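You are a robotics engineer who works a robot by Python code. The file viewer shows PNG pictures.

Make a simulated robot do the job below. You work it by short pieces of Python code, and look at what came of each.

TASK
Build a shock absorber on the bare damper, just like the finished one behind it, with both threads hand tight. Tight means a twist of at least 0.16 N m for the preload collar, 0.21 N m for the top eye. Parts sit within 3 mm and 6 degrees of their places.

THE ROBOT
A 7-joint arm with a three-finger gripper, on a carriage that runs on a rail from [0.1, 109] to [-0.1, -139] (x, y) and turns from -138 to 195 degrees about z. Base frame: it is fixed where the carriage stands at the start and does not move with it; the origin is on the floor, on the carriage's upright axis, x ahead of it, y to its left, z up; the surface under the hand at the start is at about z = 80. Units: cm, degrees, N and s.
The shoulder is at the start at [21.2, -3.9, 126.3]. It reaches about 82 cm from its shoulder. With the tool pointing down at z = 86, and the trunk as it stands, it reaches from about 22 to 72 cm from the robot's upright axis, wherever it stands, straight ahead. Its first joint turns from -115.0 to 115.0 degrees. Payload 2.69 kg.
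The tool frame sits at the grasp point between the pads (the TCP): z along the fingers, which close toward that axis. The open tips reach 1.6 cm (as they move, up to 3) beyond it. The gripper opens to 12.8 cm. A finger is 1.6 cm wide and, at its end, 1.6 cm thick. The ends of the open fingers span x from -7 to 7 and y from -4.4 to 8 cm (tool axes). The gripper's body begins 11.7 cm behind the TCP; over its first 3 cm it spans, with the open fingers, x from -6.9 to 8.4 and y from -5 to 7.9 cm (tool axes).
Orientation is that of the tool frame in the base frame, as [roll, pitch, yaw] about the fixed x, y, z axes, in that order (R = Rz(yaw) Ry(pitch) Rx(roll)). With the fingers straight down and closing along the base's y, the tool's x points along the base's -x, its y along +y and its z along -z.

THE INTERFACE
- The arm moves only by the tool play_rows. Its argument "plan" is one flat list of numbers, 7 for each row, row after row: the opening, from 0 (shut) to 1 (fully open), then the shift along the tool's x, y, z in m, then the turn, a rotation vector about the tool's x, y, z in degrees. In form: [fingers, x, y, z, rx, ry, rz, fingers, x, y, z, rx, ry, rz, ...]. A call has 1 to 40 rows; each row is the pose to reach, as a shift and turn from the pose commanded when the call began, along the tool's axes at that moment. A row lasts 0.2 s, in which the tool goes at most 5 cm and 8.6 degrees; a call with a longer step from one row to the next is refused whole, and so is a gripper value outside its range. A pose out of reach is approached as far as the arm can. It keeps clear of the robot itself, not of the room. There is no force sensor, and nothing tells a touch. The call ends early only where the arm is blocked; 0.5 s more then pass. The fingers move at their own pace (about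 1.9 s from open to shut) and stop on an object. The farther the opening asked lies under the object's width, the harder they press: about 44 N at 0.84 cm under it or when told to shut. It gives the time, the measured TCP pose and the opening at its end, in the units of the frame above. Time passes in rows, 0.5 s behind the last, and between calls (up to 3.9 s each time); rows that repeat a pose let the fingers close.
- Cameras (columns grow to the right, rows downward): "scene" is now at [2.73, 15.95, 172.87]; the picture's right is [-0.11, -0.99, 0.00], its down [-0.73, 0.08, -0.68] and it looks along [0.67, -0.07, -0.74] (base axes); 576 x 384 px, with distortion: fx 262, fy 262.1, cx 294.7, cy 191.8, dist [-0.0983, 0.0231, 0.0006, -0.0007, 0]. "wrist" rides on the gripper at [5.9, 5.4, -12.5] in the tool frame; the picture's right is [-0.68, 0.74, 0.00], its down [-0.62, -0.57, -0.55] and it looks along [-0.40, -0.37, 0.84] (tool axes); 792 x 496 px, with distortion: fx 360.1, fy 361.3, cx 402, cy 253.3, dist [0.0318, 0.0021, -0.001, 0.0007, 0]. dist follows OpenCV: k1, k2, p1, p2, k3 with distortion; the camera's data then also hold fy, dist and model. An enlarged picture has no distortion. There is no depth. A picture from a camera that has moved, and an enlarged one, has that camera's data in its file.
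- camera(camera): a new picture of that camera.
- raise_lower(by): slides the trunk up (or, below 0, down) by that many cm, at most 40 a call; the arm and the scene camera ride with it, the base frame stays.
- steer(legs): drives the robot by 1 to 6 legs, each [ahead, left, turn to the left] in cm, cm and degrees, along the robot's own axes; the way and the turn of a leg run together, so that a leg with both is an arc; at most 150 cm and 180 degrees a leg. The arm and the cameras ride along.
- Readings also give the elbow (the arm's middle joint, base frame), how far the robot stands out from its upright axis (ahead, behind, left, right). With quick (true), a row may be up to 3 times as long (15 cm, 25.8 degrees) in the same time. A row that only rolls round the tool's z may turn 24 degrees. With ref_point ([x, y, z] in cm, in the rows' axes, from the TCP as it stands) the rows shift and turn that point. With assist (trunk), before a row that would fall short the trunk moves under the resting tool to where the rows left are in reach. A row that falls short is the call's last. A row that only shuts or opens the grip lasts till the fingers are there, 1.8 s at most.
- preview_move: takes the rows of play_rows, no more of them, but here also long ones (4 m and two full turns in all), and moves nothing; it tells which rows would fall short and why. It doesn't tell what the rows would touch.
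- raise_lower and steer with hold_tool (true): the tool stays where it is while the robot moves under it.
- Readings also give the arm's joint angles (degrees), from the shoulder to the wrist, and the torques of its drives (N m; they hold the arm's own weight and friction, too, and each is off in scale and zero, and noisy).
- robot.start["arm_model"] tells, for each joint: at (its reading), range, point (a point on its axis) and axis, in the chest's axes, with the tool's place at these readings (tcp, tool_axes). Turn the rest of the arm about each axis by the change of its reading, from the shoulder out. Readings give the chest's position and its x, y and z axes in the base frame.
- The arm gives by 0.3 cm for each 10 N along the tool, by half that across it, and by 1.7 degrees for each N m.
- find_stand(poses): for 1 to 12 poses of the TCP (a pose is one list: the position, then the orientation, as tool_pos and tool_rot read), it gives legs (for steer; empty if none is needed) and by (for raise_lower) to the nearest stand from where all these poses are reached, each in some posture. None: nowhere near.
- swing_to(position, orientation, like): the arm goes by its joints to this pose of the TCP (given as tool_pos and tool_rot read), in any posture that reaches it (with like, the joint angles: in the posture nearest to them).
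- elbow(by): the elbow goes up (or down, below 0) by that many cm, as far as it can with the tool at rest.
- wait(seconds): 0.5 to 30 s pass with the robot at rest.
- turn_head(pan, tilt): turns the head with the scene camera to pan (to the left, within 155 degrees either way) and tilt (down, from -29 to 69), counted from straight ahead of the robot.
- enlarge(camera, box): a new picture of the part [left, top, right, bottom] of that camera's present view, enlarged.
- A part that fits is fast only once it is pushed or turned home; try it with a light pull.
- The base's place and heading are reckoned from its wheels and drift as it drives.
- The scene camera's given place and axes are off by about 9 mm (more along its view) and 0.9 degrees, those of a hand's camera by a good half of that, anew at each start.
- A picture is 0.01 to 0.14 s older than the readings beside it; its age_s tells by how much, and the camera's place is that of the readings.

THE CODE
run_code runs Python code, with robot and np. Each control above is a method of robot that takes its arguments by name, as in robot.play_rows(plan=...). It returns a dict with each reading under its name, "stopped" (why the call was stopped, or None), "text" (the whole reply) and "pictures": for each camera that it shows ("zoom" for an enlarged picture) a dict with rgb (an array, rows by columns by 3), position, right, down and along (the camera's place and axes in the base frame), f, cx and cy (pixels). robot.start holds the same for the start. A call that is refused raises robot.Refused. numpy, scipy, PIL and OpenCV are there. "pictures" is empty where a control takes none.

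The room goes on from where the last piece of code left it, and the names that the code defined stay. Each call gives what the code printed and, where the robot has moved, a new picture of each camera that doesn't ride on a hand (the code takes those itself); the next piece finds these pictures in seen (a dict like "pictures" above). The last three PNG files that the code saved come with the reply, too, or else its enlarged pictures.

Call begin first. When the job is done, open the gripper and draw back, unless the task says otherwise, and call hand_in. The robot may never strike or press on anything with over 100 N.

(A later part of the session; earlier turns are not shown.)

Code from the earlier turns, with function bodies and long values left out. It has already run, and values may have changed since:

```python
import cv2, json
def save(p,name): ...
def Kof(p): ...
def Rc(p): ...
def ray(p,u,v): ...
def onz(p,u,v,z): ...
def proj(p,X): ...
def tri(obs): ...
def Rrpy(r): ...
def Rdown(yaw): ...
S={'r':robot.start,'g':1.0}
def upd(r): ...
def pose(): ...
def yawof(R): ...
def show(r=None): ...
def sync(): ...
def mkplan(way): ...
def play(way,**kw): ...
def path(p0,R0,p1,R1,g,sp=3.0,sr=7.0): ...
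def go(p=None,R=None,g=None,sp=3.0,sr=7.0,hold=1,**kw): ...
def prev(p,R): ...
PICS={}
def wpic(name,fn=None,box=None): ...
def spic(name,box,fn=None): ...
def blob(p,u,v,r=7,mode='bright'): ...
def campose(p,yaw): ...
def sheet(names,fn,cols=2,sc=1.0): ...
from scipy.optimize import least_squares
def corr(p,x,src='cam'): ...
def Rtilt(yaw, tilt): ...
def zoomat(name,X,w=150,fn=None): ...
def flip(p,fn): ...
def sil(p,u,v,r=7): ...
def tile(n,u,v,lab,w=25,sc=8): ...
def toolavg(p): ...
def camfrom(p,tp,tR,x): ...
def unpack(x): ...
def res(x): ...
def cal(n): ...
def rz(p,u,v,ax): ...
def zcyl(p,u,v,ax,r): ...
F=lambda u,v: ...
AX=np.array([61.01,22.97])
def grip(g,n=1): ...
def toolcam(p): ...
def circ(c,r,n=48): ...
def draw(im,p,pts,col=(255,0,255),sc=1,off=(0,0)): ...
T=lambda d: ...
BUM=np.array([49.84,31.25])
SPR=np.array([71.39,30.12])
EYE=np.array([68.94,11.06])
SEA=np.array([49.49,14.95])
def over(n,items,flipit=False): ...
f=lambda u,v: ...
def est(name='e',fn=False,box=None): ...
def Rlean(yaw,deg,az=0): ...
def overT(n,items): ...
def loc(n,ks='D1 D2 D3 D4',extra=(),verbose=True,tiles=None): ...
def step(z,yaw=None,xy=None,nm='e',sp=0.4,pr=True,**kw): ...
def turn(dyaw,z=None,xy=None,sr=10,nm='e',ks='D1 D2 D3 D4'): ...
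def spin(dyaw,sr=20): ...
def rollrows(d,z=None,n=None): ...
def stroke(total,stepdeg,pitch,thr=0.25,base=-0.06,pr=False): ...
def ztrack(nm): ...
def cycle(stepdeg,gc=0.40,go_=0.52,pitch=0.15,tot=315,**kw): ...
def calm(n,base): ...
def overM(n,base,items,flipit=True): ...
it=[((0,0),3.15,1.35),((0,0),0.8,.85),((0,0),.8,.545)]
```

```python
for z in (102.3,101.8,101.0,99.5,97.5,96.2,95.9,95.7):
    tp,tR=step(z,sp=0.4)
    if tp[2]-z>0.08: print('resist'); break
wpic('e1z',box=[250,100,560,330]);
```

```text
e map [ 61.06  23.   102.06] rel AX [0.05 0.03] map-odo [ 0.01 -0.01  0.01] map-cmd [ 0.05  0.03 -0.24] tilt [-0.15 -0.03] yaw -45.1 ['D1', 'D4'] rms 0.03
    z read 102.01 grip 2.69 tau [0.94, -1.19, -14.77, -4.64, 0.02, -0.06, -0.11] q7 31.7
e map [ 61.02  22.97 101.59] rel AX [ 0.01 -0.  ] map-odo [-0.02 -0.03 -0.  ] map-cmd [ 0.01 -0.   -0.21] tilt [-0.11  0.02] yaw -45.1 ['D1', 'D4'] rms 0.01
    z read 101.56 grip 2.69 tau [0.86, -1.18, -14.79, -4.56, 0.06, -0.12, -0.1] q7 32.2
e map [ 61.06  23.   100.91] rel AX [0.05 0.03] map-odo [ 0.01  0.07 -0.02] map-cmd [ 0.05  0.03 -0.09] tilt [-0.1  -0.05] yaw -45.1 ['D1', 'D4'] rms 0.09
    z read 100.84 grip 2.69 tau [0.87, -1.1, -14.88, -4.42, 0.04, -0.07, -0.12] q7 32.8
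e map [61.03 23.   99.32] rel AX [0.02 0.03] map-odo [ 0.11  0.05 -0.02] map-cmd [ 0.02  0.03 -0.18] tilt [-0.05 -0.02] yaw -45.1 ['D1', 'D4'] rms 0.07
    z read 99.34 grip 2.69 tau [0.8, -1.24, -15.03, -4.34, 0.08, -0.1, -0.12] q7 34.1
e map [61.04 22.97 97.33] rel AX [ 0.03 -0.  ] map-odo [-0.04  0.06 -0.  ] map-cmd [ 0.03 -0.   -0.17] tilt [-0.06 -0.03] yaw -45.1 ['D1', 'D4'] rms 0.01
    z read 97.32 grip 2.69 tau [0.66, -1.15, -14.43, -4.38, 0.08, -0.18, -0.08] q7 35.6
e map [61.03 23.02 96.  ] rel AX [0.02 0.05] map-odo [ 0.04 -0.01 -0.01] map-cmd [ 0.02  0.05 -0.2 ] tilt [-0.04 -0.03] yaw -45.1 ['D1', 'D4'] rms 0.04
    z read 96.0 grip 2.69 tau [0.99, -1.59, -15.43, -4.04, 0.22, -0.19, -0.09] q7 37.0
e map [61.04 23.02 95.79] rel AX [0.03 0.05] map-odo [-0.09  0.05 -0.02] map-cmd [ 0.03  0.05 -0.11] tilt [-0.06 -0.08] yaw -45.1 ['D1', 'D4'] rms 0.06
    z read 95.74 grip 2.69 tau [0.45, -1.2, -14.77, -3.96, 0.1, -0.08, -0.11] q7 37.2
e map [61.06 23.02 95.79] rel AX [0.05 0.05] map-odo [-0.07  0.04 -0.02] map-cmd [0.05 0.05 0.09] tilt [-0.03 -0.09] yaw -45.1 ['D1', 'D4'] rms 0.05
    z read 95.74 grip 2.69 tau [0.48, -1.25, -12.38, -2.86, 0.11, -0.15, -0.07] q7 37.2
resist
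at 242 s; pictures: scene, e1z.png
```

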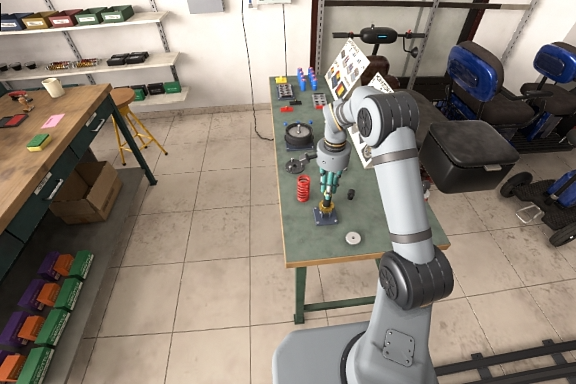

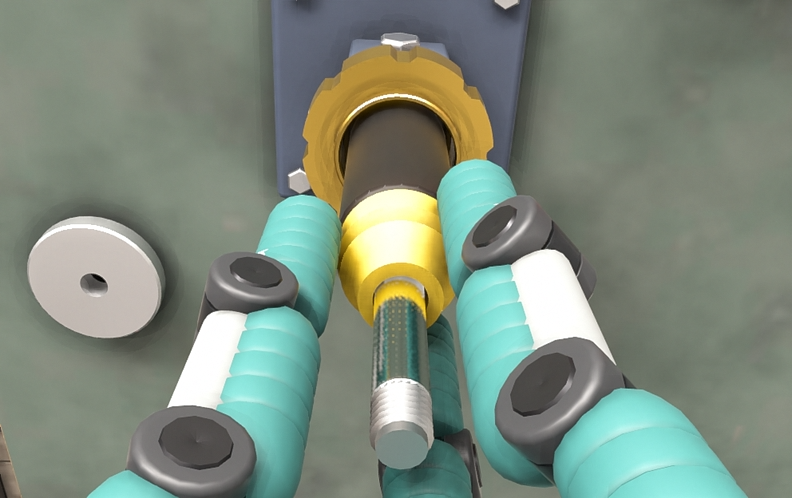

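```python
grip(0.4,2); go([*AX,105],sp=2); wpic('e1z',box=[250,60,560,290])
grip(0.58,1)
prev([*SPR,98],-45); prev([*SPR,90.5],-45)
go([67,29,103],-45); go([*SPR,97],-45,sp=2,hold=2); show()
est('p0','p0.png'); zoomat('p0z',[*SPR,87],w=230,fn=False)
save({'rgb':over('p0z',[(SPR,80.2,2.44),(SPR,90.6,2.44),(SPR,90.6,1.85)])},'s.png')
```

```text
every row is in reach
every row is in reach
t 247.9 pos [71.39, 30.08, 96.9] rot [-179.9, 0.0, 134.9] yaw -45.1 grip 7.39 stop None 
   q [7.3, -15.8, 61.0, 41.9, -27.4, 92.0, 26.3] tau [1.14, -1.22, -18.43, -4.7, 0.08, -0.19, -0.08]
est [71.39 30.08 96.87] cmd [71.39 30.12 97.  ] tilt(x,y deg) [-0.02 -0.06] yaw -45.10
at 248 s; pictures: scene, e1z.png, p0.png, s.png
```

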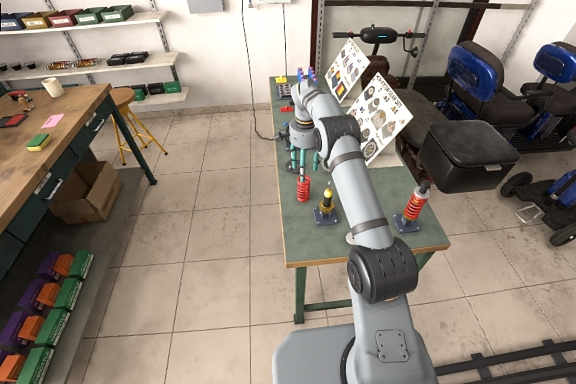

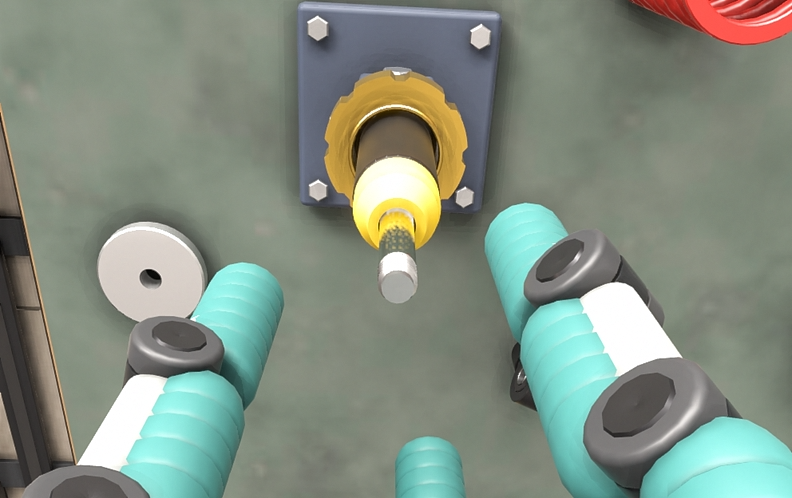

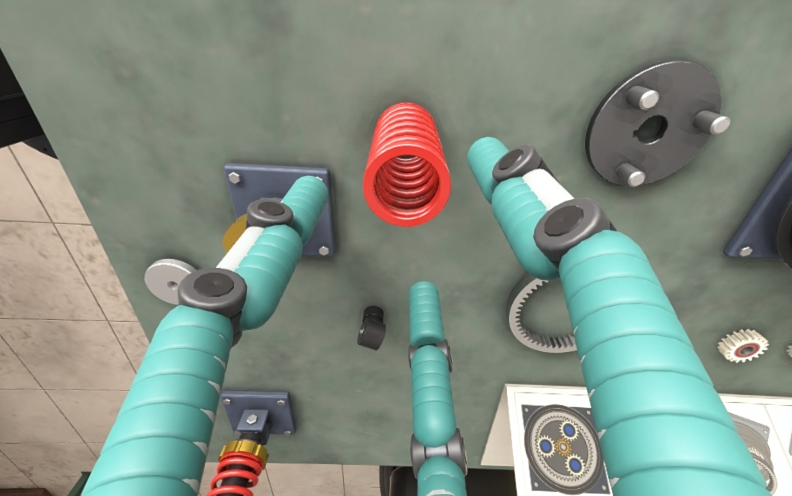

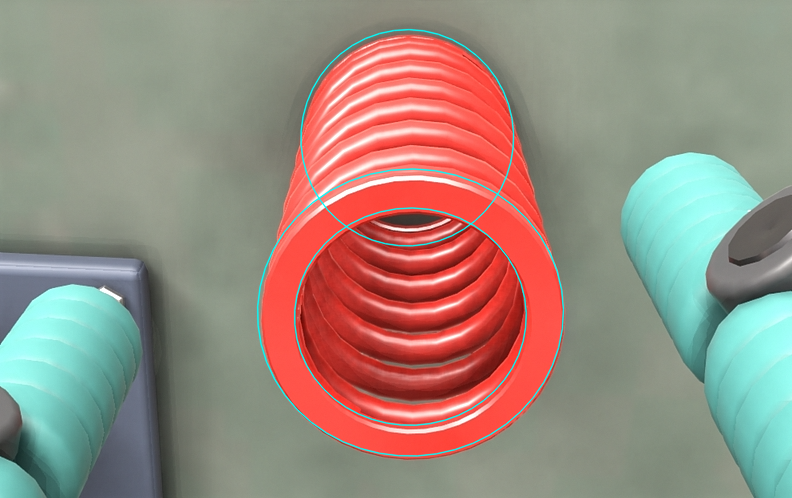

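```python
SPR=SPR+[0.03,-0.04]
go([*SPR,90.8],sp=1.0,hold=2); show(); est('p1'); wpic('p1z',False,box=[260,90,560,340])
save({'rgb':overT('p1z',[((0,0),0.1,2.44),((0,0),0.1,1.85),((0,0),10.5,2.44)])},'s.png')
```

```text
t 249.9 pos [71.34, 30.15, 90.71] rot [-179.9, 0.0, 134.9] yaw -45.1 grip 7.39 stop None 
   q [9.7, -19.0, 66.1, 46.4, -22.8, 79.9, 31.6] tau [1.05, -1.51, -18.8, -4.39, 0.13, -0.16, -0.09]
est [71.42 30.15 90.68] cmd [71.42 30.08 90.8 ] tilt(x,y deg) [-0.   -0.08] yaw -45.05
at 250 s; pictures: scene, s.png
```

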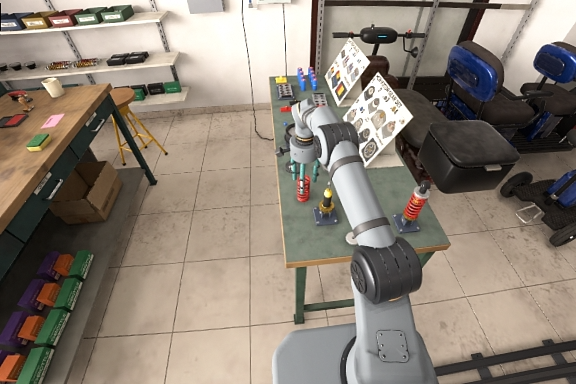

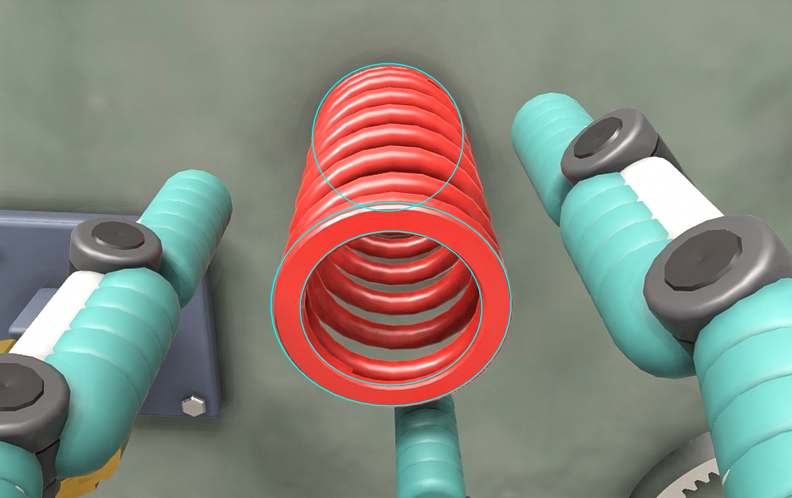

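```python
grip(0.43,1); grip(0.34,2); show(); wpic('p1z',False,box=[260,90,560,340])
go(S['p']+[0,0,2],sp=0.7); go(np.r_[SPR,96],sp=1.5,hold=1); wpic('p2z',False,box=[260,90,560,340]); show()
it=[((0,0),0.1,2.44),((0,0),0.1,1.85),((0,0),10.5,2.44)]
sheet([overT('p1z',it),overT('p2z',it)],'s.png')
```

```text
t 251.5 pos [71.36, 30.16, 90.72] rot [180.0, 0.1, 135.1] yaw -44.9 grip 4.86 stop None 
   q [9.7, -19.0, 66.0, 46.5, -22.8, 79.8, 31.6] tau [0.93, -1.26, -18.49, -4.2, 0.07, 0.06, -0.09]
t 253.7 pos [71.59, 30.05, 95.82] rot [-179.8, 0.0, 134.9] yaw -45.1 grip 4.86 stop None 
   q [7.2, -15.6, 61.6, 43.3, -26.5, 89.6, 27.1] tau [0.28, -0.98, -19.24, -5.63, 0.03, 0.01, -0.15]
at 254 s; pictures: scene, s.png
```

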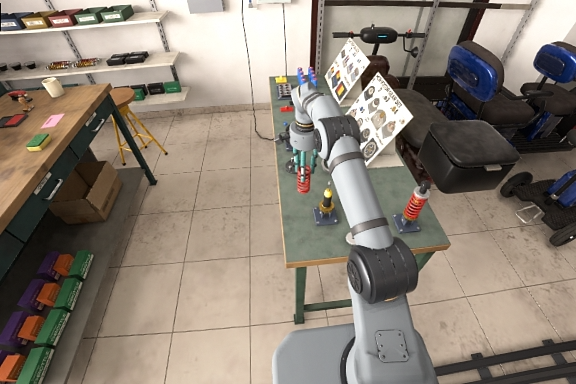

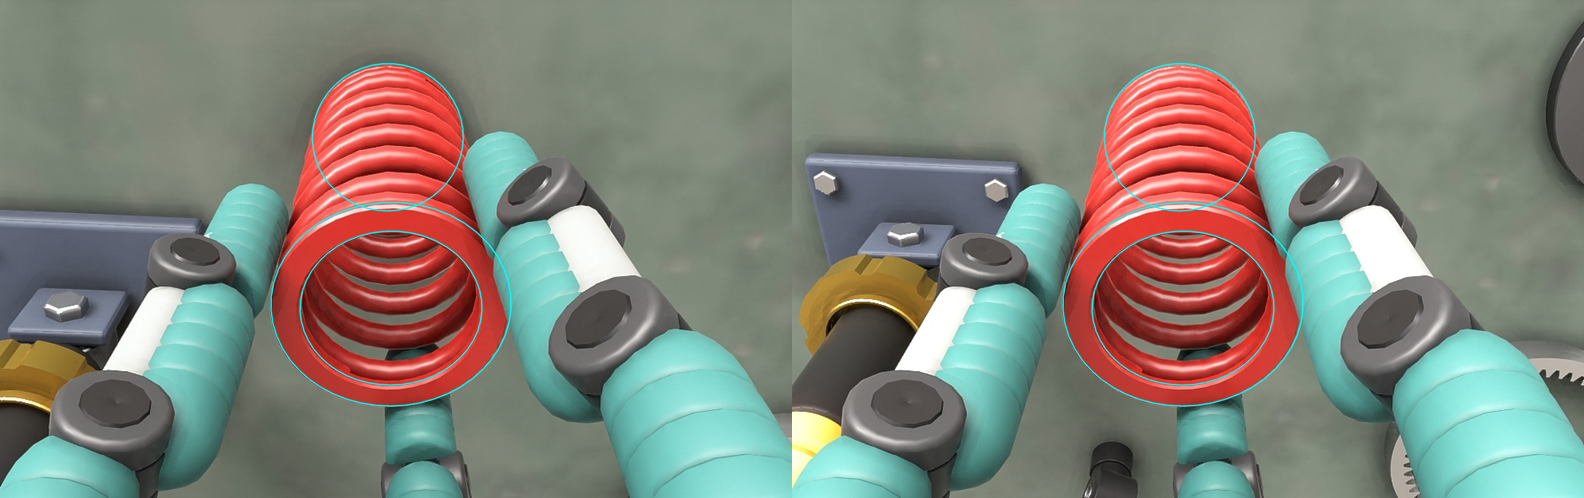

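```python
prev([67,31,104],-45)
go([67,31,104],sp=2); go([62.5,31,112.3],sp=2,hold=2); show()
if S['r']['tool_pos'][2]>111.7:
    go([*AX,112.3],sp=1.5,hold=2); show(); wpic('e1'); loc('e1'); wpic('p2z',False,box=[260,60,560,310]); save({'rgb':overT('p2z',it)},'s.png')
```

```text
every row is in reach
t 256.8 pos [62.63, 31.07, 112.11] rot [-180.0, 0.1, 134.9] yaw -45.1 grip 4.86 stop None 
   q [11.9, -25.2, 33.7, 59.2, -33.4, 105.5, 25.0] tau [0.36, -0.71, -15.51, -5.59, 0.0, 0.02, -0.14]
t 258.6 pos [61.2, 23.21, 112.29] rot [-180.0, 0.1, 134.9] yaw -45.1 grip 4.86 stop None 
   q [19.8, -25.1, 28.7, 68.0, -31.0, 100.4, 19.4] tau [0.62, -0.52, -14.58, -5.57, -0.06, -0.01, -0.15]
e1 map [ 61.04  23.04 112.24] rel AX [0.03 0.07] map-odo [-0.13 -0.06  0.  ] map-cmd [ 0.03  0.07 -0.06] tilt [ 0.04 -0.06] yaw -45.1 ['D2'] rms 0.01
at 259 s; pictures: scene, e1.png, s.png
```

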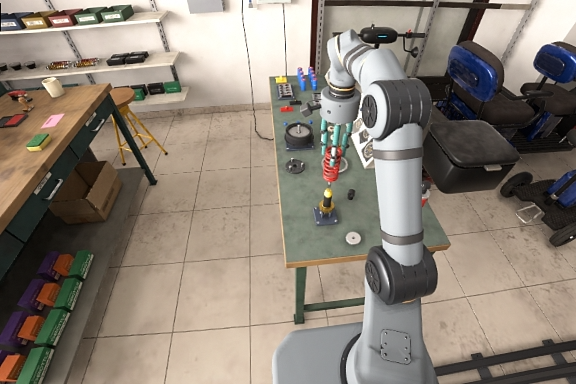

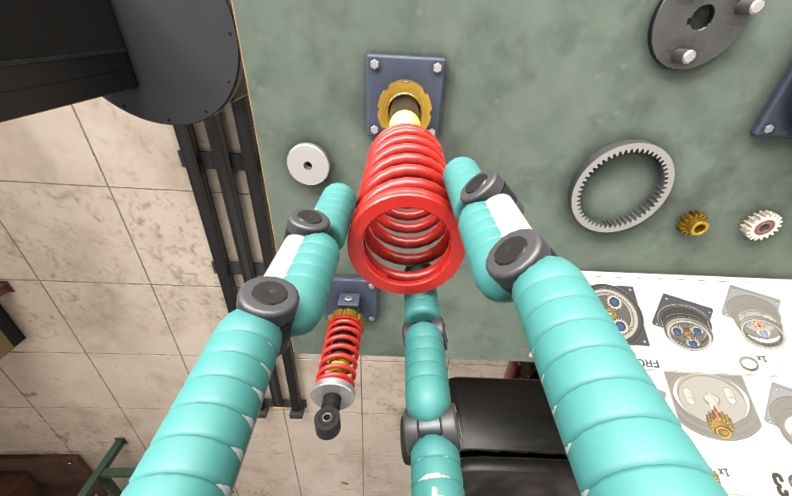

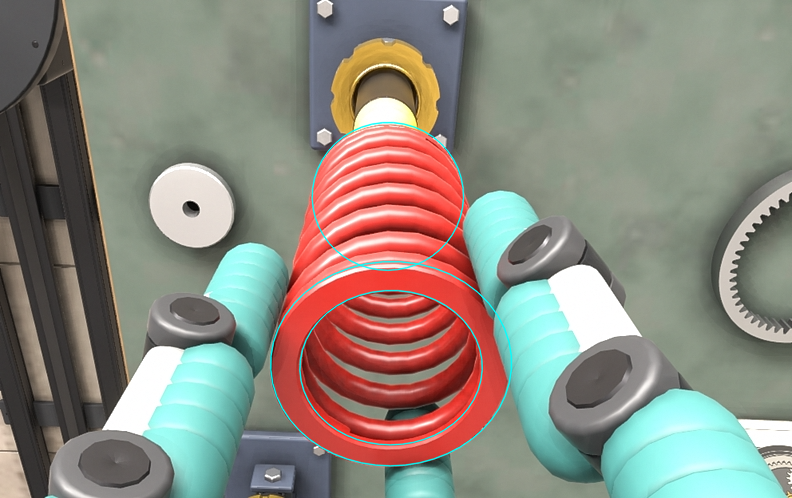

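```python
for z in (107,104.5,102.5,99.5,98.3):
    tp,tR=step(z,sp=0.9)
    if tp[2]-z>0.1: print('resist'); break
else:
    d=tp[:2]-AX+tR[:2,2]*10.5; print('bottom offset',d)
    xy=S['p'][:2]-d if np.linalg.norm(d)>0.05 and np.linalg.norm(d)<0.2 else S['p'][:2]
    for z in (97.9,97.65,97.45,97.3,97.15):
        tp,tR=step(z,xy=xy,sp=0.25)
        if tp[2]-z>0.08: print('resist'); break
wpic('p2z',False,box=[260,60,560,330]); save({'rgb':overT('p2z',it)},'s.png'); spic('sz',[290,170,365,230]);
```

```text
e map [ 61.01  23.06 106.75] rel AX [-0.    0.09] map-odo [ 0.04  0.01 -0.01] map-cmd [-0.    0.09 -0.25] tilt [-0.03  0.  ] yaw -45.1 ['D1', 'D4'] rms 0.05
    z read 106.75 grip 4.86 tau [0.87, -1.25, -14.89, -5.43, 0.04, 0.02, -0.16] q7 26.8
e map [ 61.09  23.   104.29] rel AX [0.08 0.03] map-odo [ 0.01 -0.02 -0.03] map-cmd [ 0.08  0.03 -0.21] tilt [-0.06 -0.05] yaw -45.1 ['D1', 'D4'] rms 0.14
    z read 104.33 grip 4.86 tau [0.59, -1.2, -15.48, -5.2, 0.03, -0.01, -0.15] q7 29.2
e map [ 61.07  22.97 102.32] rel AX [0.06 0.  ] map-odo [ 0.   -0.   -0.01] map-cmd [ 0.06  0.   -0.18] tilt [-0.  0.] yaw -45.1 ['D1', 'D4'] rms 0.04
    z read 102.39 grip 4.86 tau [0.56, -1.26, -15.51, -5.28, 0.03, -0.03, -0.13] q7 31.1
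e map [61.04 22.99 99.3 ] rel AX [0.03 0.02] map-odo [-0.01 -0.   -0.  ] map-cmd [ 0.03  0.02 -0.2 ] tilt [-0.07 -0.08] yaw -45.1 ['D1', 'D4'] rms 0.02
    z read 99.26 grip 4.86 tau [0.38, -0.67, -15.48, -5.19, 0.06, -0.19, -0.16] q7 34.3
e map [61.04 22.97 98.05] rel AX [ 0.03 -0.  ] map-odo [-0.04 -0.04 -0.01] map-cmd [ 0.03 -0.   -0.25] tilt [-0.01 -0.05] yaw -45.0 ['D1', 'D4'] rms 0.05
    z read 98.03 grip 4.86 tau [0.94, -1.36, -16.07, -4.7, 0.08, -0.09, -0.08] q7 35.2
bottom offset [ 0.03 -0.01]
e map [61.08 22.98 97.73] rel AX [0.07 0.01] map-odo [-0.01 -0.04 -0.  ] map-cmd [ 0.07  0.01 -0.17] tilt [-0.05 -0.05] yaw -45.1 ['D1', 'D4'] rms 0.02
    z read 97.74 grip 4.86 tau [0.84, -1.19, -16.11, -4.65, 0.0, -0.08, -0.11] q7 35.4
e map [61.1  22.97 97.42] rel AX [ 0.09 -0.  ] map-odo [-0.06 -0.07 -0.01] map-cmd [ 0.09 -0.   -0.23] tilt [-0.07 -0.04] yaw -45.1 ['D1', 'D4'] rms 0.03
    z read 97.44 grip 4.86 tau [0.94, -1.27, -16.2, -4.57, 0.05, -0.16, -0.09] q7 35.6
e map [61.09 22.95 97.38] rel AX [ 0.08 -0.02] map-odo [ 0.09 -0.07 -0.01] map-cmd [ 0.08 -0.02 -0.07] tilt [ 0.02 -0.  ] yaw -45.1 ['D1', 'D4'] rms 0.03
    z read 97.4 grip 4.86 tau [0.29, -0.91, -13.86, -3.66, 0.0, 0.17, -0.15] q7 35.7
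e map [61.09 22.97 97.38] rel AX [ 0.08 -0.  ] map-odo [ 0.09 -0.07  0.  ] map-cmd [ 0.08 -0.    0.08] tilt [-0.04 -0.05] yaw -45.1 ['D1', 'D4'] rms 0.04
    z read 97.4 grip 4.86 tau [0.53, -1.3, -13.03, -3.22, 0.13, 0.09, -0.12] q7 35.7
resist
at 268 s; pictures: scene, s.png, sz.png
```

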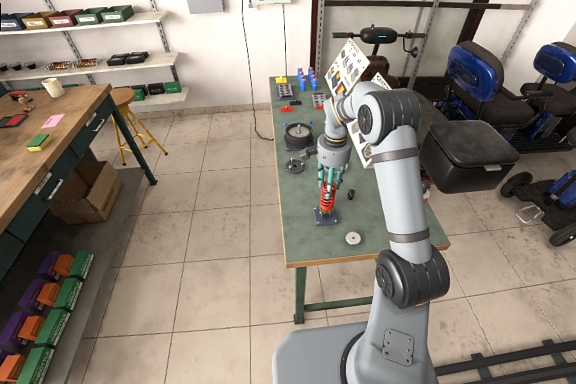

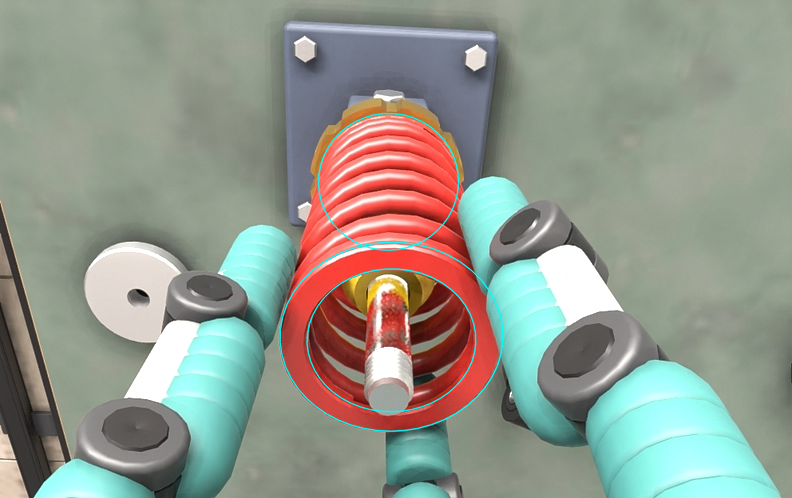

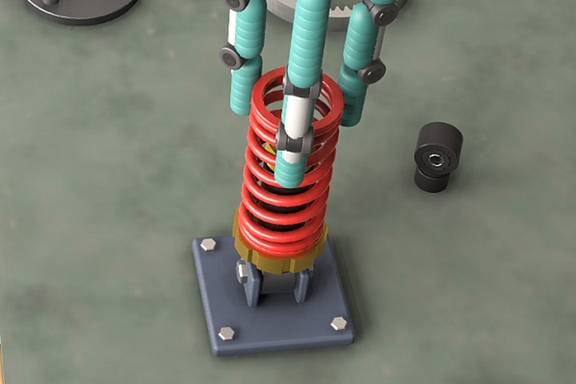

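```python
go(np.r_[AX+[-0.07,0],97.5],sp=0.2,hold=2); grip(0.58,2); go([*AX,106],sp=2,hold=2); wpic('e1',False); loc('e1'); wpic('e1z',False,box=[280,60,530,240])
save({'rgb':overM('e1z','e1',[(AX,97.3,2.44),(AX,97.3,1.85),(AX,99.29,0.4)],False)},'s2.png')
go([*SEA,106],-45); go([*SEA,89],-45,sp=2.5,hold=2); show()
est('p0','p0.png'); zoomat('p0z',[*SEA,81.4],w=200,fn=False)
save({'rgb':over('p0z',[(SEA,81.4,2.5),(SEA,80.6,2.6),(SEA,81.4,.525)])},'s.png')
```

```text
e1 map [ 61.01  23.03 105.97] rel AX [0.   0.06] map-odo [ 0.01 -0.01 -0.01] map-cmd [ 0.    0.06 -0.03] tilt [ 0.08 -0.05] yaw -45.0 ['D1', 'D4'] rms 0.04
t 275.0 pos [49.47, 15.06, 88.9] rot [-180.0, 0.1, 134.9] yaw -45.1 grip 7.4 stop None 
   q [41.6, -43.1, 35.7, 122.1, -6.7, 25.7, 40.3] tau [0.89, -1.2, -12.79, -2.39, 0.09, -0.07, -0.14]
est [49.52 15.08 88.88] cmd [49.49 14.95 89.  ] tilt(x,y deg) [ 0.07 -0.07] yaw -45.04
at 275 s; pictures: scene, s2.png, p0.png, s.png
```

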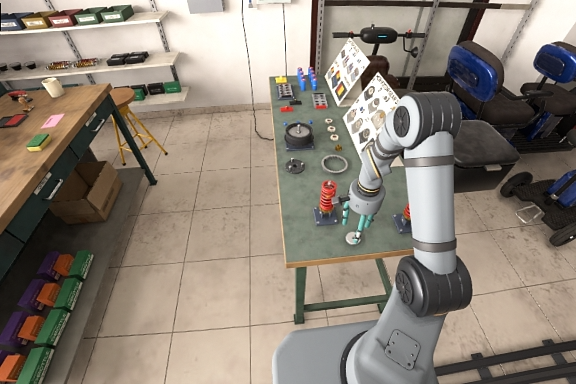

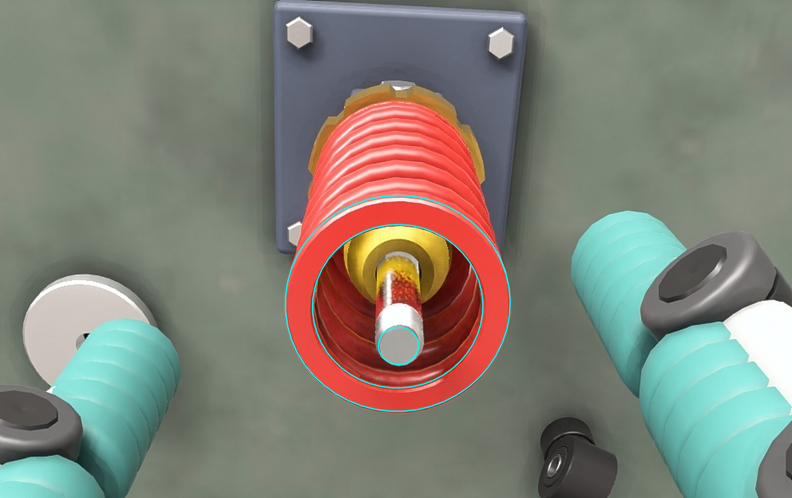

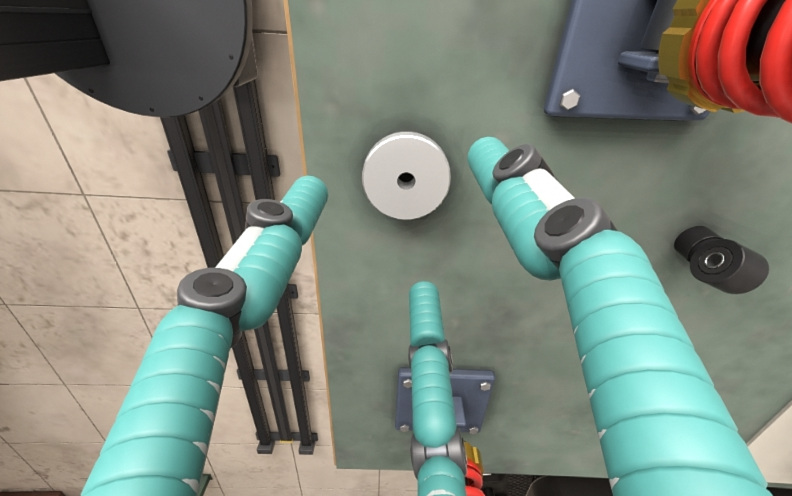

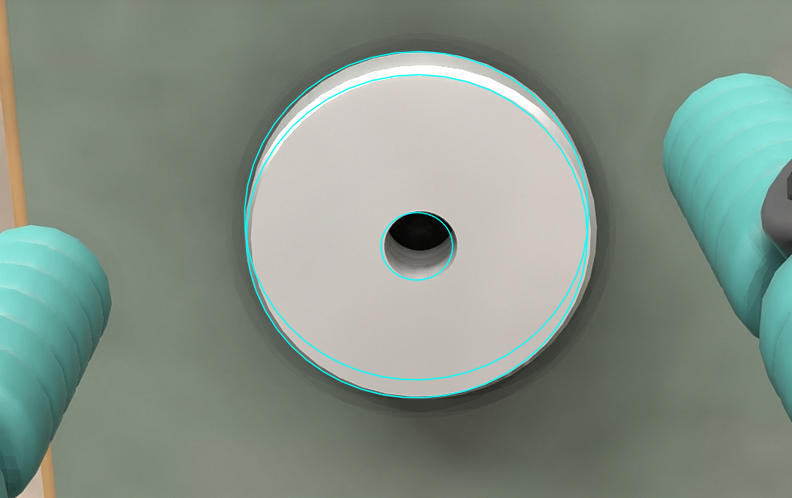

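```python
xy=SEA+[0.03,-0.1]
go([*xy,85],g=0.54,sp=1.2); go([*xy,83.55],sp=0.5,hold=2); show(); est('p1'); wpic('p1z',False,box=[280,130,530,290])
it=[((0,0),2.0,2.5),((0,0),2.8,2.6),((0,0),2.0,.54)]
save({'rgb':overT('p1z',it)},'s.png')
```

```text
t 277.2 pos [49.55, 14.93, 83.37] rot [-180.0, 0.1, 134.9] yaw -45.1 grip 6.87 stop None 
   q [41.8, -43.2, 45.9, 121.0, -4.1, 15.1, 42.9] tau [0.75, -1.34, -13.47, -1.46, 0.04, -0.17, -0.1]
est [49.64 14.91 83.37] cmd [49.52 14.85 83.55] tilt(x,y deg) [ 0.08 -0.09] yaw -45.05
at 277 s; pictures: scene, s.png
```

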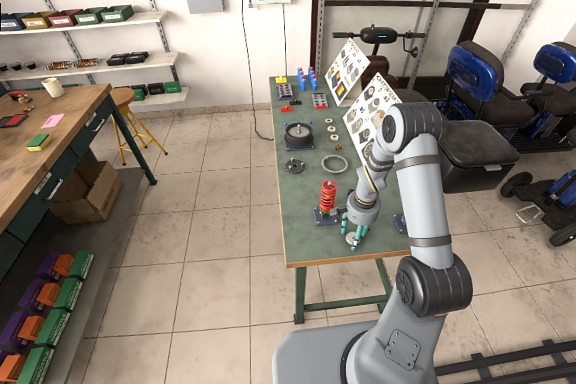

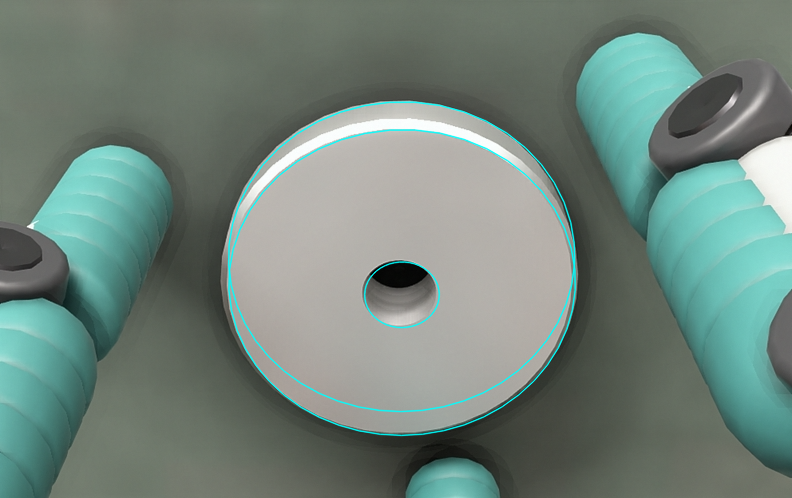

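```python
grip(0.45,1); grip(0.37,2); show(); wpic('p1z',False,box=[280,130,530,290])
go(S['p']+[0,0,2],sp=0.7); go(np.r_[S['p'][:2],106],sp=2.5,hold=1); wpic('p2z',False,box=[280,130,530,290]); show()
sheet([overT('p1z',it),overT('p2z',it)],'s.png')
if S['r']['grip_width']>5.0:
    go([*AX,106],-45,hold=1); step(103.3,sp=1); wpic('e1z',box=[280,60,530,290])
```

```text
t 278.8 pos [49.55, 14.93, 83.38] rot [-180.0, 0.1, 134.9] yaw -45.1 grip 5.12 stop None 
   q [41.9, -43.2, 45.9, 121.0, -4.0, 15.1, 42.8] tau [0.7, -1.41, -13.19, -1.66, 0.04, -0.08, -0.12]
t 282.2 pos [49.55, 14.84, 105.83] rot [-180.0, 0.0, 134.9] yaw -45.1 grip 5.12 stop None 
   q [37.3, -36.9, 11.8, 110.1, -18.8, 68.2, 26.0] tau [0.4, -1.04, -10.08, -4.63, 0.04, -0.12, -0.11]
e map [ 61.06  23.07 102.99] rel AX [0.05 0.1 ] map-odo [ 0.09  0.02 -0.01] map-cmd [ 0.05  0.1  -0.31] tilt [ 0.01 -0.06] yaw -45.1 ['D1', 'D4'] rms 0.04
    z read 103.02 grip 5.12 tau [0.93, -1.34, -14.78, -4.59, 0.13, -0.16, -0.06] q7 30.7
at 285 s; pictures: scene, s.png, e1z.png
```

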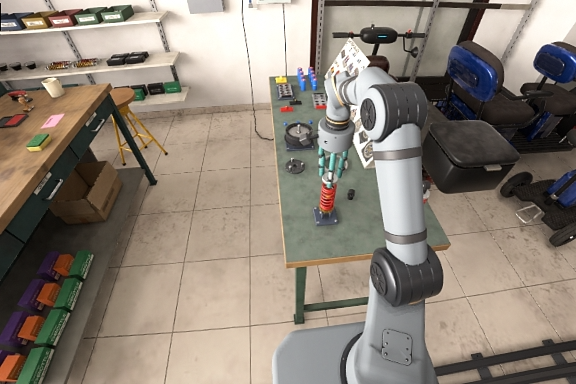

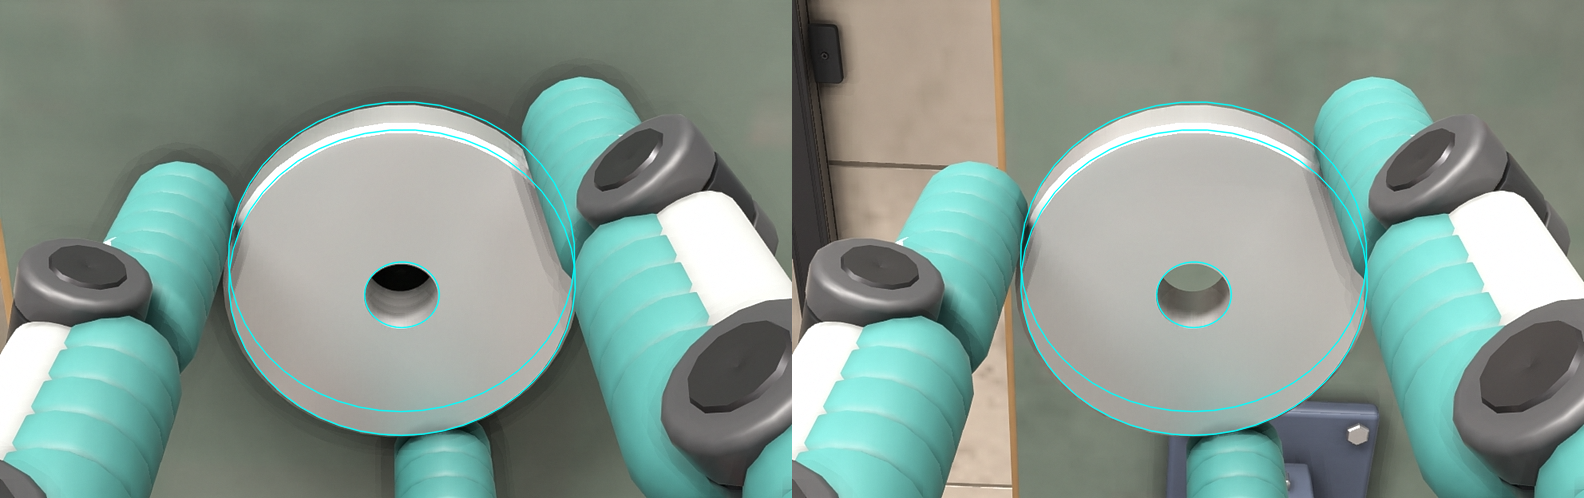

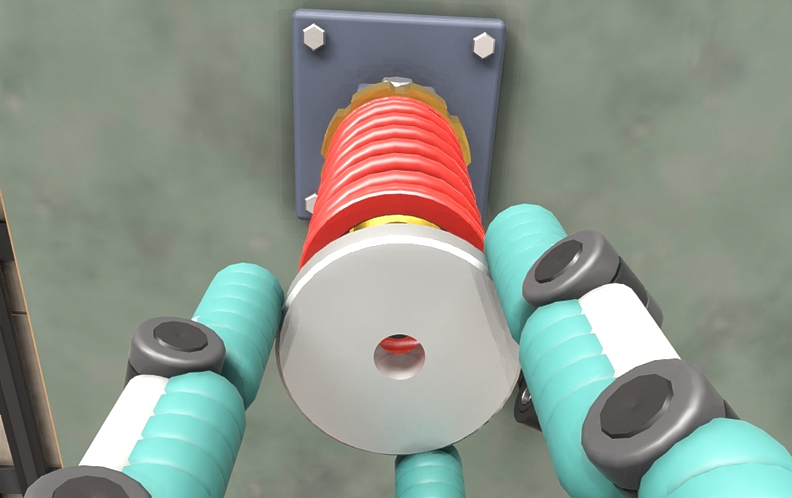

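```python
xy=AX-[0.04,0.09]
tp,tR=step(103.0,xy=xy,sp=0.3)
if np.linalg.norm(tp[:2]-AX)>0.05: xy=xy-0.8*(tp[:2]-AX)
for z in (102.5,102.0,101.4,100.8,100.45,100.2,100.0,99.85):
    tp,tR=step(z,xy=xy,sp=0.3)
    if tp[2]-z>0.05: print('resist'); break
wpic('e1z',box=[280,60,530,290]); spic('sz',[290,165,365,230]);
```

```text
e map [ 61.04  22.88 102.88] rel AX [ 0.03 -0.09] map-odo [ 0.01  0.06 -0.02] map-cmd [ 0.07 -0.   -0.12] tilt [-0.   -0.03] yaw -45.1 ['D1', 'D4'] rms 0.09
    z read 102.88 grip 5.12 tau [0.5, -1.27, -14.86, -4.67, 0.01, -0.14, -0.1] q7 30.7
e map [ 60.99  22.95 102.34] rel AX [-0.02 -0.02] map-odo [ 0.04  0.02 -0.  ] map-cmd [ 0.05 -0.   -0.16] tilt [ 0.08 -0.02] yaw -45.1 ['D1', 'D4'] rms 0.00
    z read 102.29 grip 5.12 tau [0.54, -0.92, -14.3, -4.97, 0.04, -0.01, -0.15] q7 31.3
e map [ 61.02  22.95 101.82] rel AX [ 0.01 -0.02] map-odo [ 0.04 -0.03  0.  ] map-cmd [ 0.07 -0.   -0.18] tilt [ 0.03 -0.05] yaw -45.1 ['D1', 'D4'] rms 0.01
    z read 101.77 grip 5.12 tau [0.76, -1.26, -14.9, -4.5, 0.05, -0.11, -0.1] q7 31.7
e map [ 61.02  22.93 101.18] rel AX [ 0.01 -0.04] map-odo [ 0.05 -0.   -0.  ] map-cmd [ 0.07 -0.02 -0.22] tilt [ 0.02 -0.01] yaw -45.1 ['D1', 'D4'] rms 0.01
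    z read 101.17 grip 5.12 tau [0.78, -1.14, -14.94, -4.61, -0.02, -0.03, -0.13] q7 32.2
e map [ 61.05  22.95 100.57] rel AX [ 0.04 -0.02] map-odo [-0.02 -0.01 -0.01] map-cmd [ 0.11 -0.   -0.23] tilt [ 0.09 -0.06] yaw -45.0 ['D1', 'D4'] rms 0.04
    z read 100.58 grip 5.12 tau [0.62, -1.3, -14.85, -4.5, 0.02, -0.21, -0.06] q7 33.2
e map [ 60.99  22.98 100.25] rel AX [-0.02  0.01] map-odo [-0.01  0.05 -0.03] map-cmd [ 0.05  0.03 -0.2 ] tilt [ 0.04 -0.07] yaw -45.1 ['D1', 'D4'] rms 0.10
    z read 100.24 grip 5.12 tau [0.72, -1.15, -15.05, -4.47, 0.01, 0.0, -0.09] q7 33.6
e map [ 60.99  22.98 100.21] rel AX [-0.02  0.01] map-odo [ 0.07 -0.06 -0.03] map-cmd [0.04 0.03 0.01] tilt [ 0.07 -0.04] yaw -45.1 ['D1', 'D4'] rms 0.11
    z read 100.2 grip 5.12 tau [0.57, -1.09, -13.27, -3.65, 0.07, 0.0, -0.13] q7 33.7
e map [ 60.99  22.98 100.21] rel AX [-0.02  0.01] map-odo [ 0.07 -0.06 -0.03] map-cmd [0.05 0.03 0.21] tilt [ 0.09 -0.04] yaw -45.1 ['D1', 'D4'] rms 0.10
    z read 100.2 grip 5.12 tau [0.53, -1.21, -12.03, -3.06, 0.11, -0.01, -0.1] q7 33.7
resist
at 292 s; pictures: scene, e1z.png, sz.png
```

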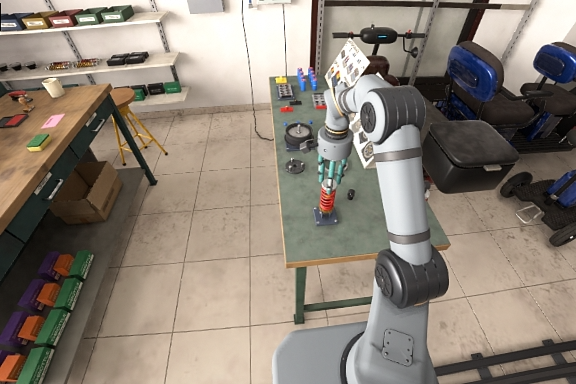

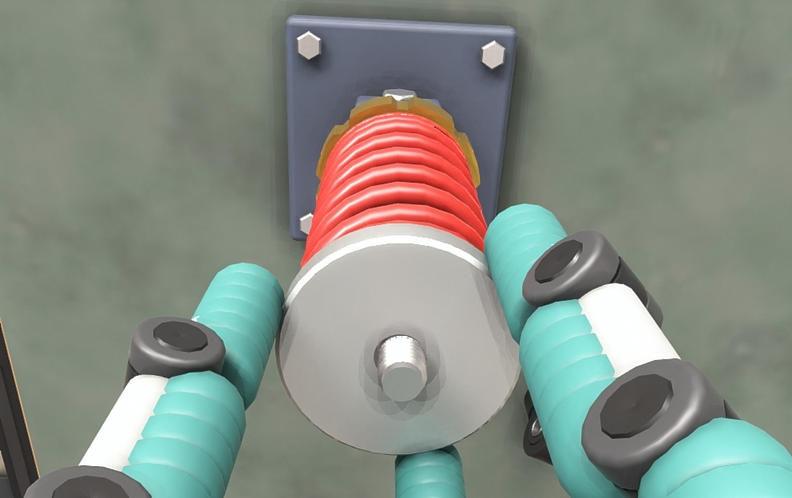

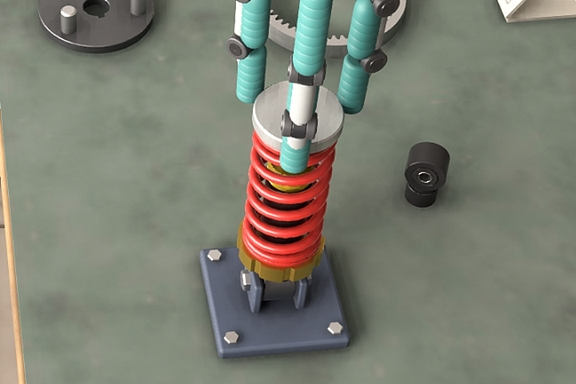

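```python
go(np.r_[S['p'][:2],100.3],sp=0.2); grip(0.58,2); go([*AX,106],sp=2)
go([*EYE,104],-45,g=0.7); go([*EYE,93],-45,sp=2,hold=2); wpic('h0',False); zoomat('h0z',[*EYE,82.5],w=132,fn=False); show()
go([*EYE,93],-110,hold=2); wpic('h1',False); zoomat('h1z',[*EYE,82.5],w=132,fn=False)
go([*EYE,93],-155,hold=2); wpic('h2',False); zoomat('h2z',[*EYE,82.5],w=132,fn=False); show()
sheet(['h0z','h1z','h2z','h2'][:3]+[cv2.resize(PICS['h2']['rgb'],PICS['h2z']['rgb'].shape[1::-1])],'s.png')
```

```text
t 298.1 pos [68.95, 11.08, 92.83] rot [-179.8, -0.1, 134.9] yaw -45.1 grip 8.95 stop None 
   q [24.2, -15.9, 59.5, 55.2, -21.8, 77.2, 15.0] tau [1.0, -1.63, -18.13, -4.33, 0.14, -0.16, -0.07]
t 302.4 pos [68.98, 11.17, 92.91] rot [-179.8, -0.1, 24.8] yaw -155.2 grip 8.95 stop None 
   q [16.4, -5.5, 58.3, 57.7, -21.0, 75.6, 122.8] tau [0.55, -1.23, -17.88, -4.64, -0.05, -0.04, -0.13]
at 302 s; pictures: scene, s.png
```

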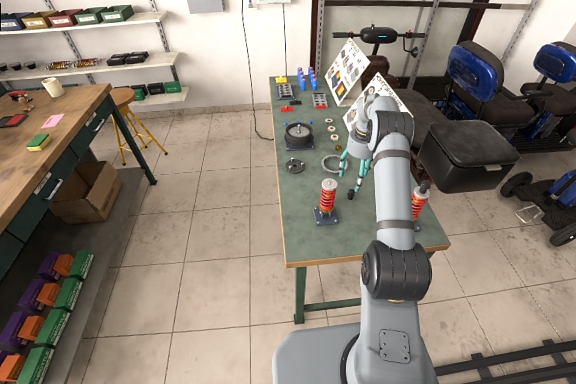

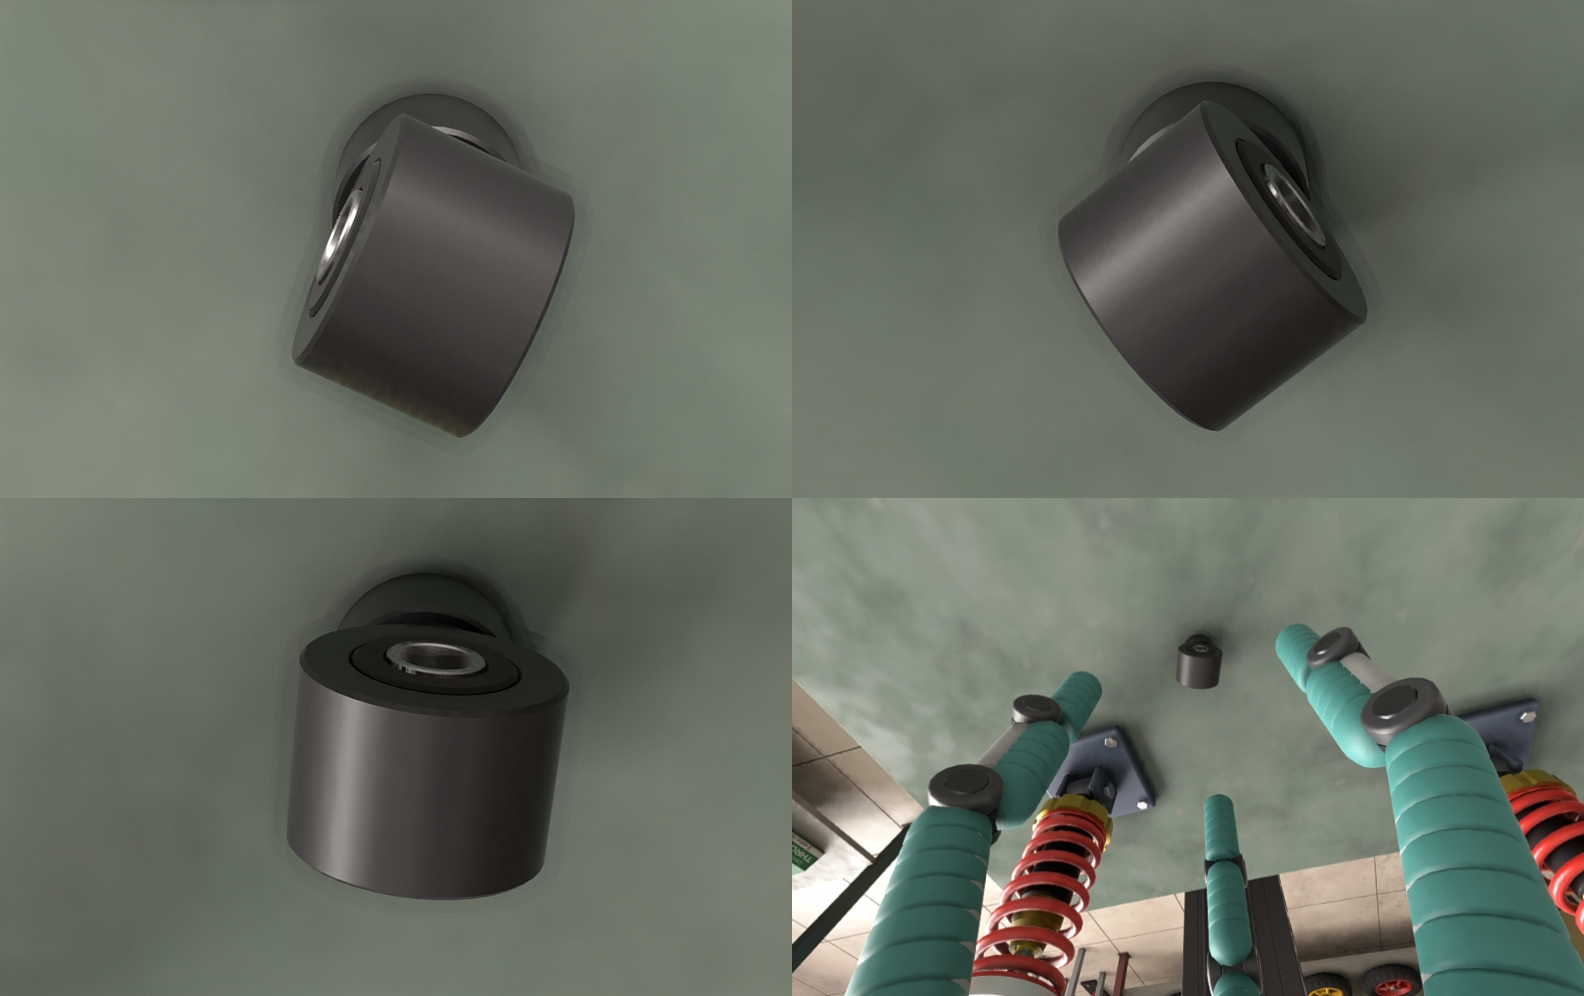

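```python
def eyecirc(c,phi,R,w,side,tilt=None,n=720):
    a=np.array([np.cos(np.radians(phi)),np.sin(np.radians(phi)),0]); b=np.array([-a[1],a[0],0]); t=np.linspace(0,2*np.pi,n)
    return np.array(c)+side*w*a+R*(np.outer(np.cos(t),b)+np.outer(np.sin(t),[0,0,1]))
def dcurve(p,pts,uv):
    q=proj(p,pts); out=[]
    for u in uv:
        i=np.argmin(np.linalg.norm(q-u,axis=1)); tg=q[min(i+1,len(q)-1)]-q[max(i-1,0)]; tg/=np.linalg.norm(tg); d=np.array(u)-q[i]
        out.append(tg[0]*d[1]-tg[1]*d[0])
    return out
EO={'h0z':{-1:[(402,114),(293,355),(375,225),(337,297)],1:[(574,208),(556,280),(520,360),(466,436)],0:[(430,94),(350,135),(510,145)]},
'h1z':{1:[(412,101),(574,315),(440,180),(500,263),(545,243)],-1:[(267,228),(295,302),(352,382),(423,430)],0:[(420,82),(340,130),(505,135)]},
'h2z':{1:[(300,160),(568,188),(435,217),(440,130)],-1:[(287,340),(410,400),(544,368)],0:[(428,75),(350,115),(505,125)]}}
cams={n:cal(n) for n in EO}
def f(x):
    out=[]
    for j,(n,d) in enumerate(EO.items()):
        sh=np.r_[x[7+2*j:9+2*j],0]
        for sd,uv in d.items():
            pts=eyecirc(x[:3]+sh,x[3],x[4],x[5],sd) if sd else circ([x[0]+sh[0],x[1]+sh[1],80.2],x[6],720)
            out+=dcurve(cams[n],pts,uv)
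    return np.r_[np.array(out)/2,x[7:]/0.05]
s=least_squares(f,np.r_[68.94,11.06,83.2,-22,1.5,1.05,1.08,np.zeros(6)],diff_step=1e-4,x_scale=[.1,.1,.1,2,.1,.1,.1]+[.1]*6,loss='soft_l1'); print(s.x,np.sqrt(np.mean(s.fun**2)))
EP=s.x.copy()
def draweye(p,c,phi,R=None,w=None,hb=None):
    R=R or EP[4]; w=w or EP[5]; hb=hb or EP[2]-80.2
    im=np.ascontiguousarray(p['rgb']).copy()
    for sd in(-1,1): draw(im,p,eyecirc(c,phi,R,w,sd,n=72),(0,255,255))
    draw(im,p,circ([c[0],c[1],c[2]-hb],EP[6]),(255,255,0)); return im
sheet([draweye(cams[n],EP[:3]+np.r_[EP[7+2*j:9+2*j],0],EP[3]) for j,n in enumerate(EO)],'s.png')
```

```text
[ 68.97  11.06  83.33 -22.91   1.38   0.96   1.06   0.    -0.03  -0.01   0.04   0.01  -0.01] 0.67068085171358
at 302 s; pictures: s.png
```

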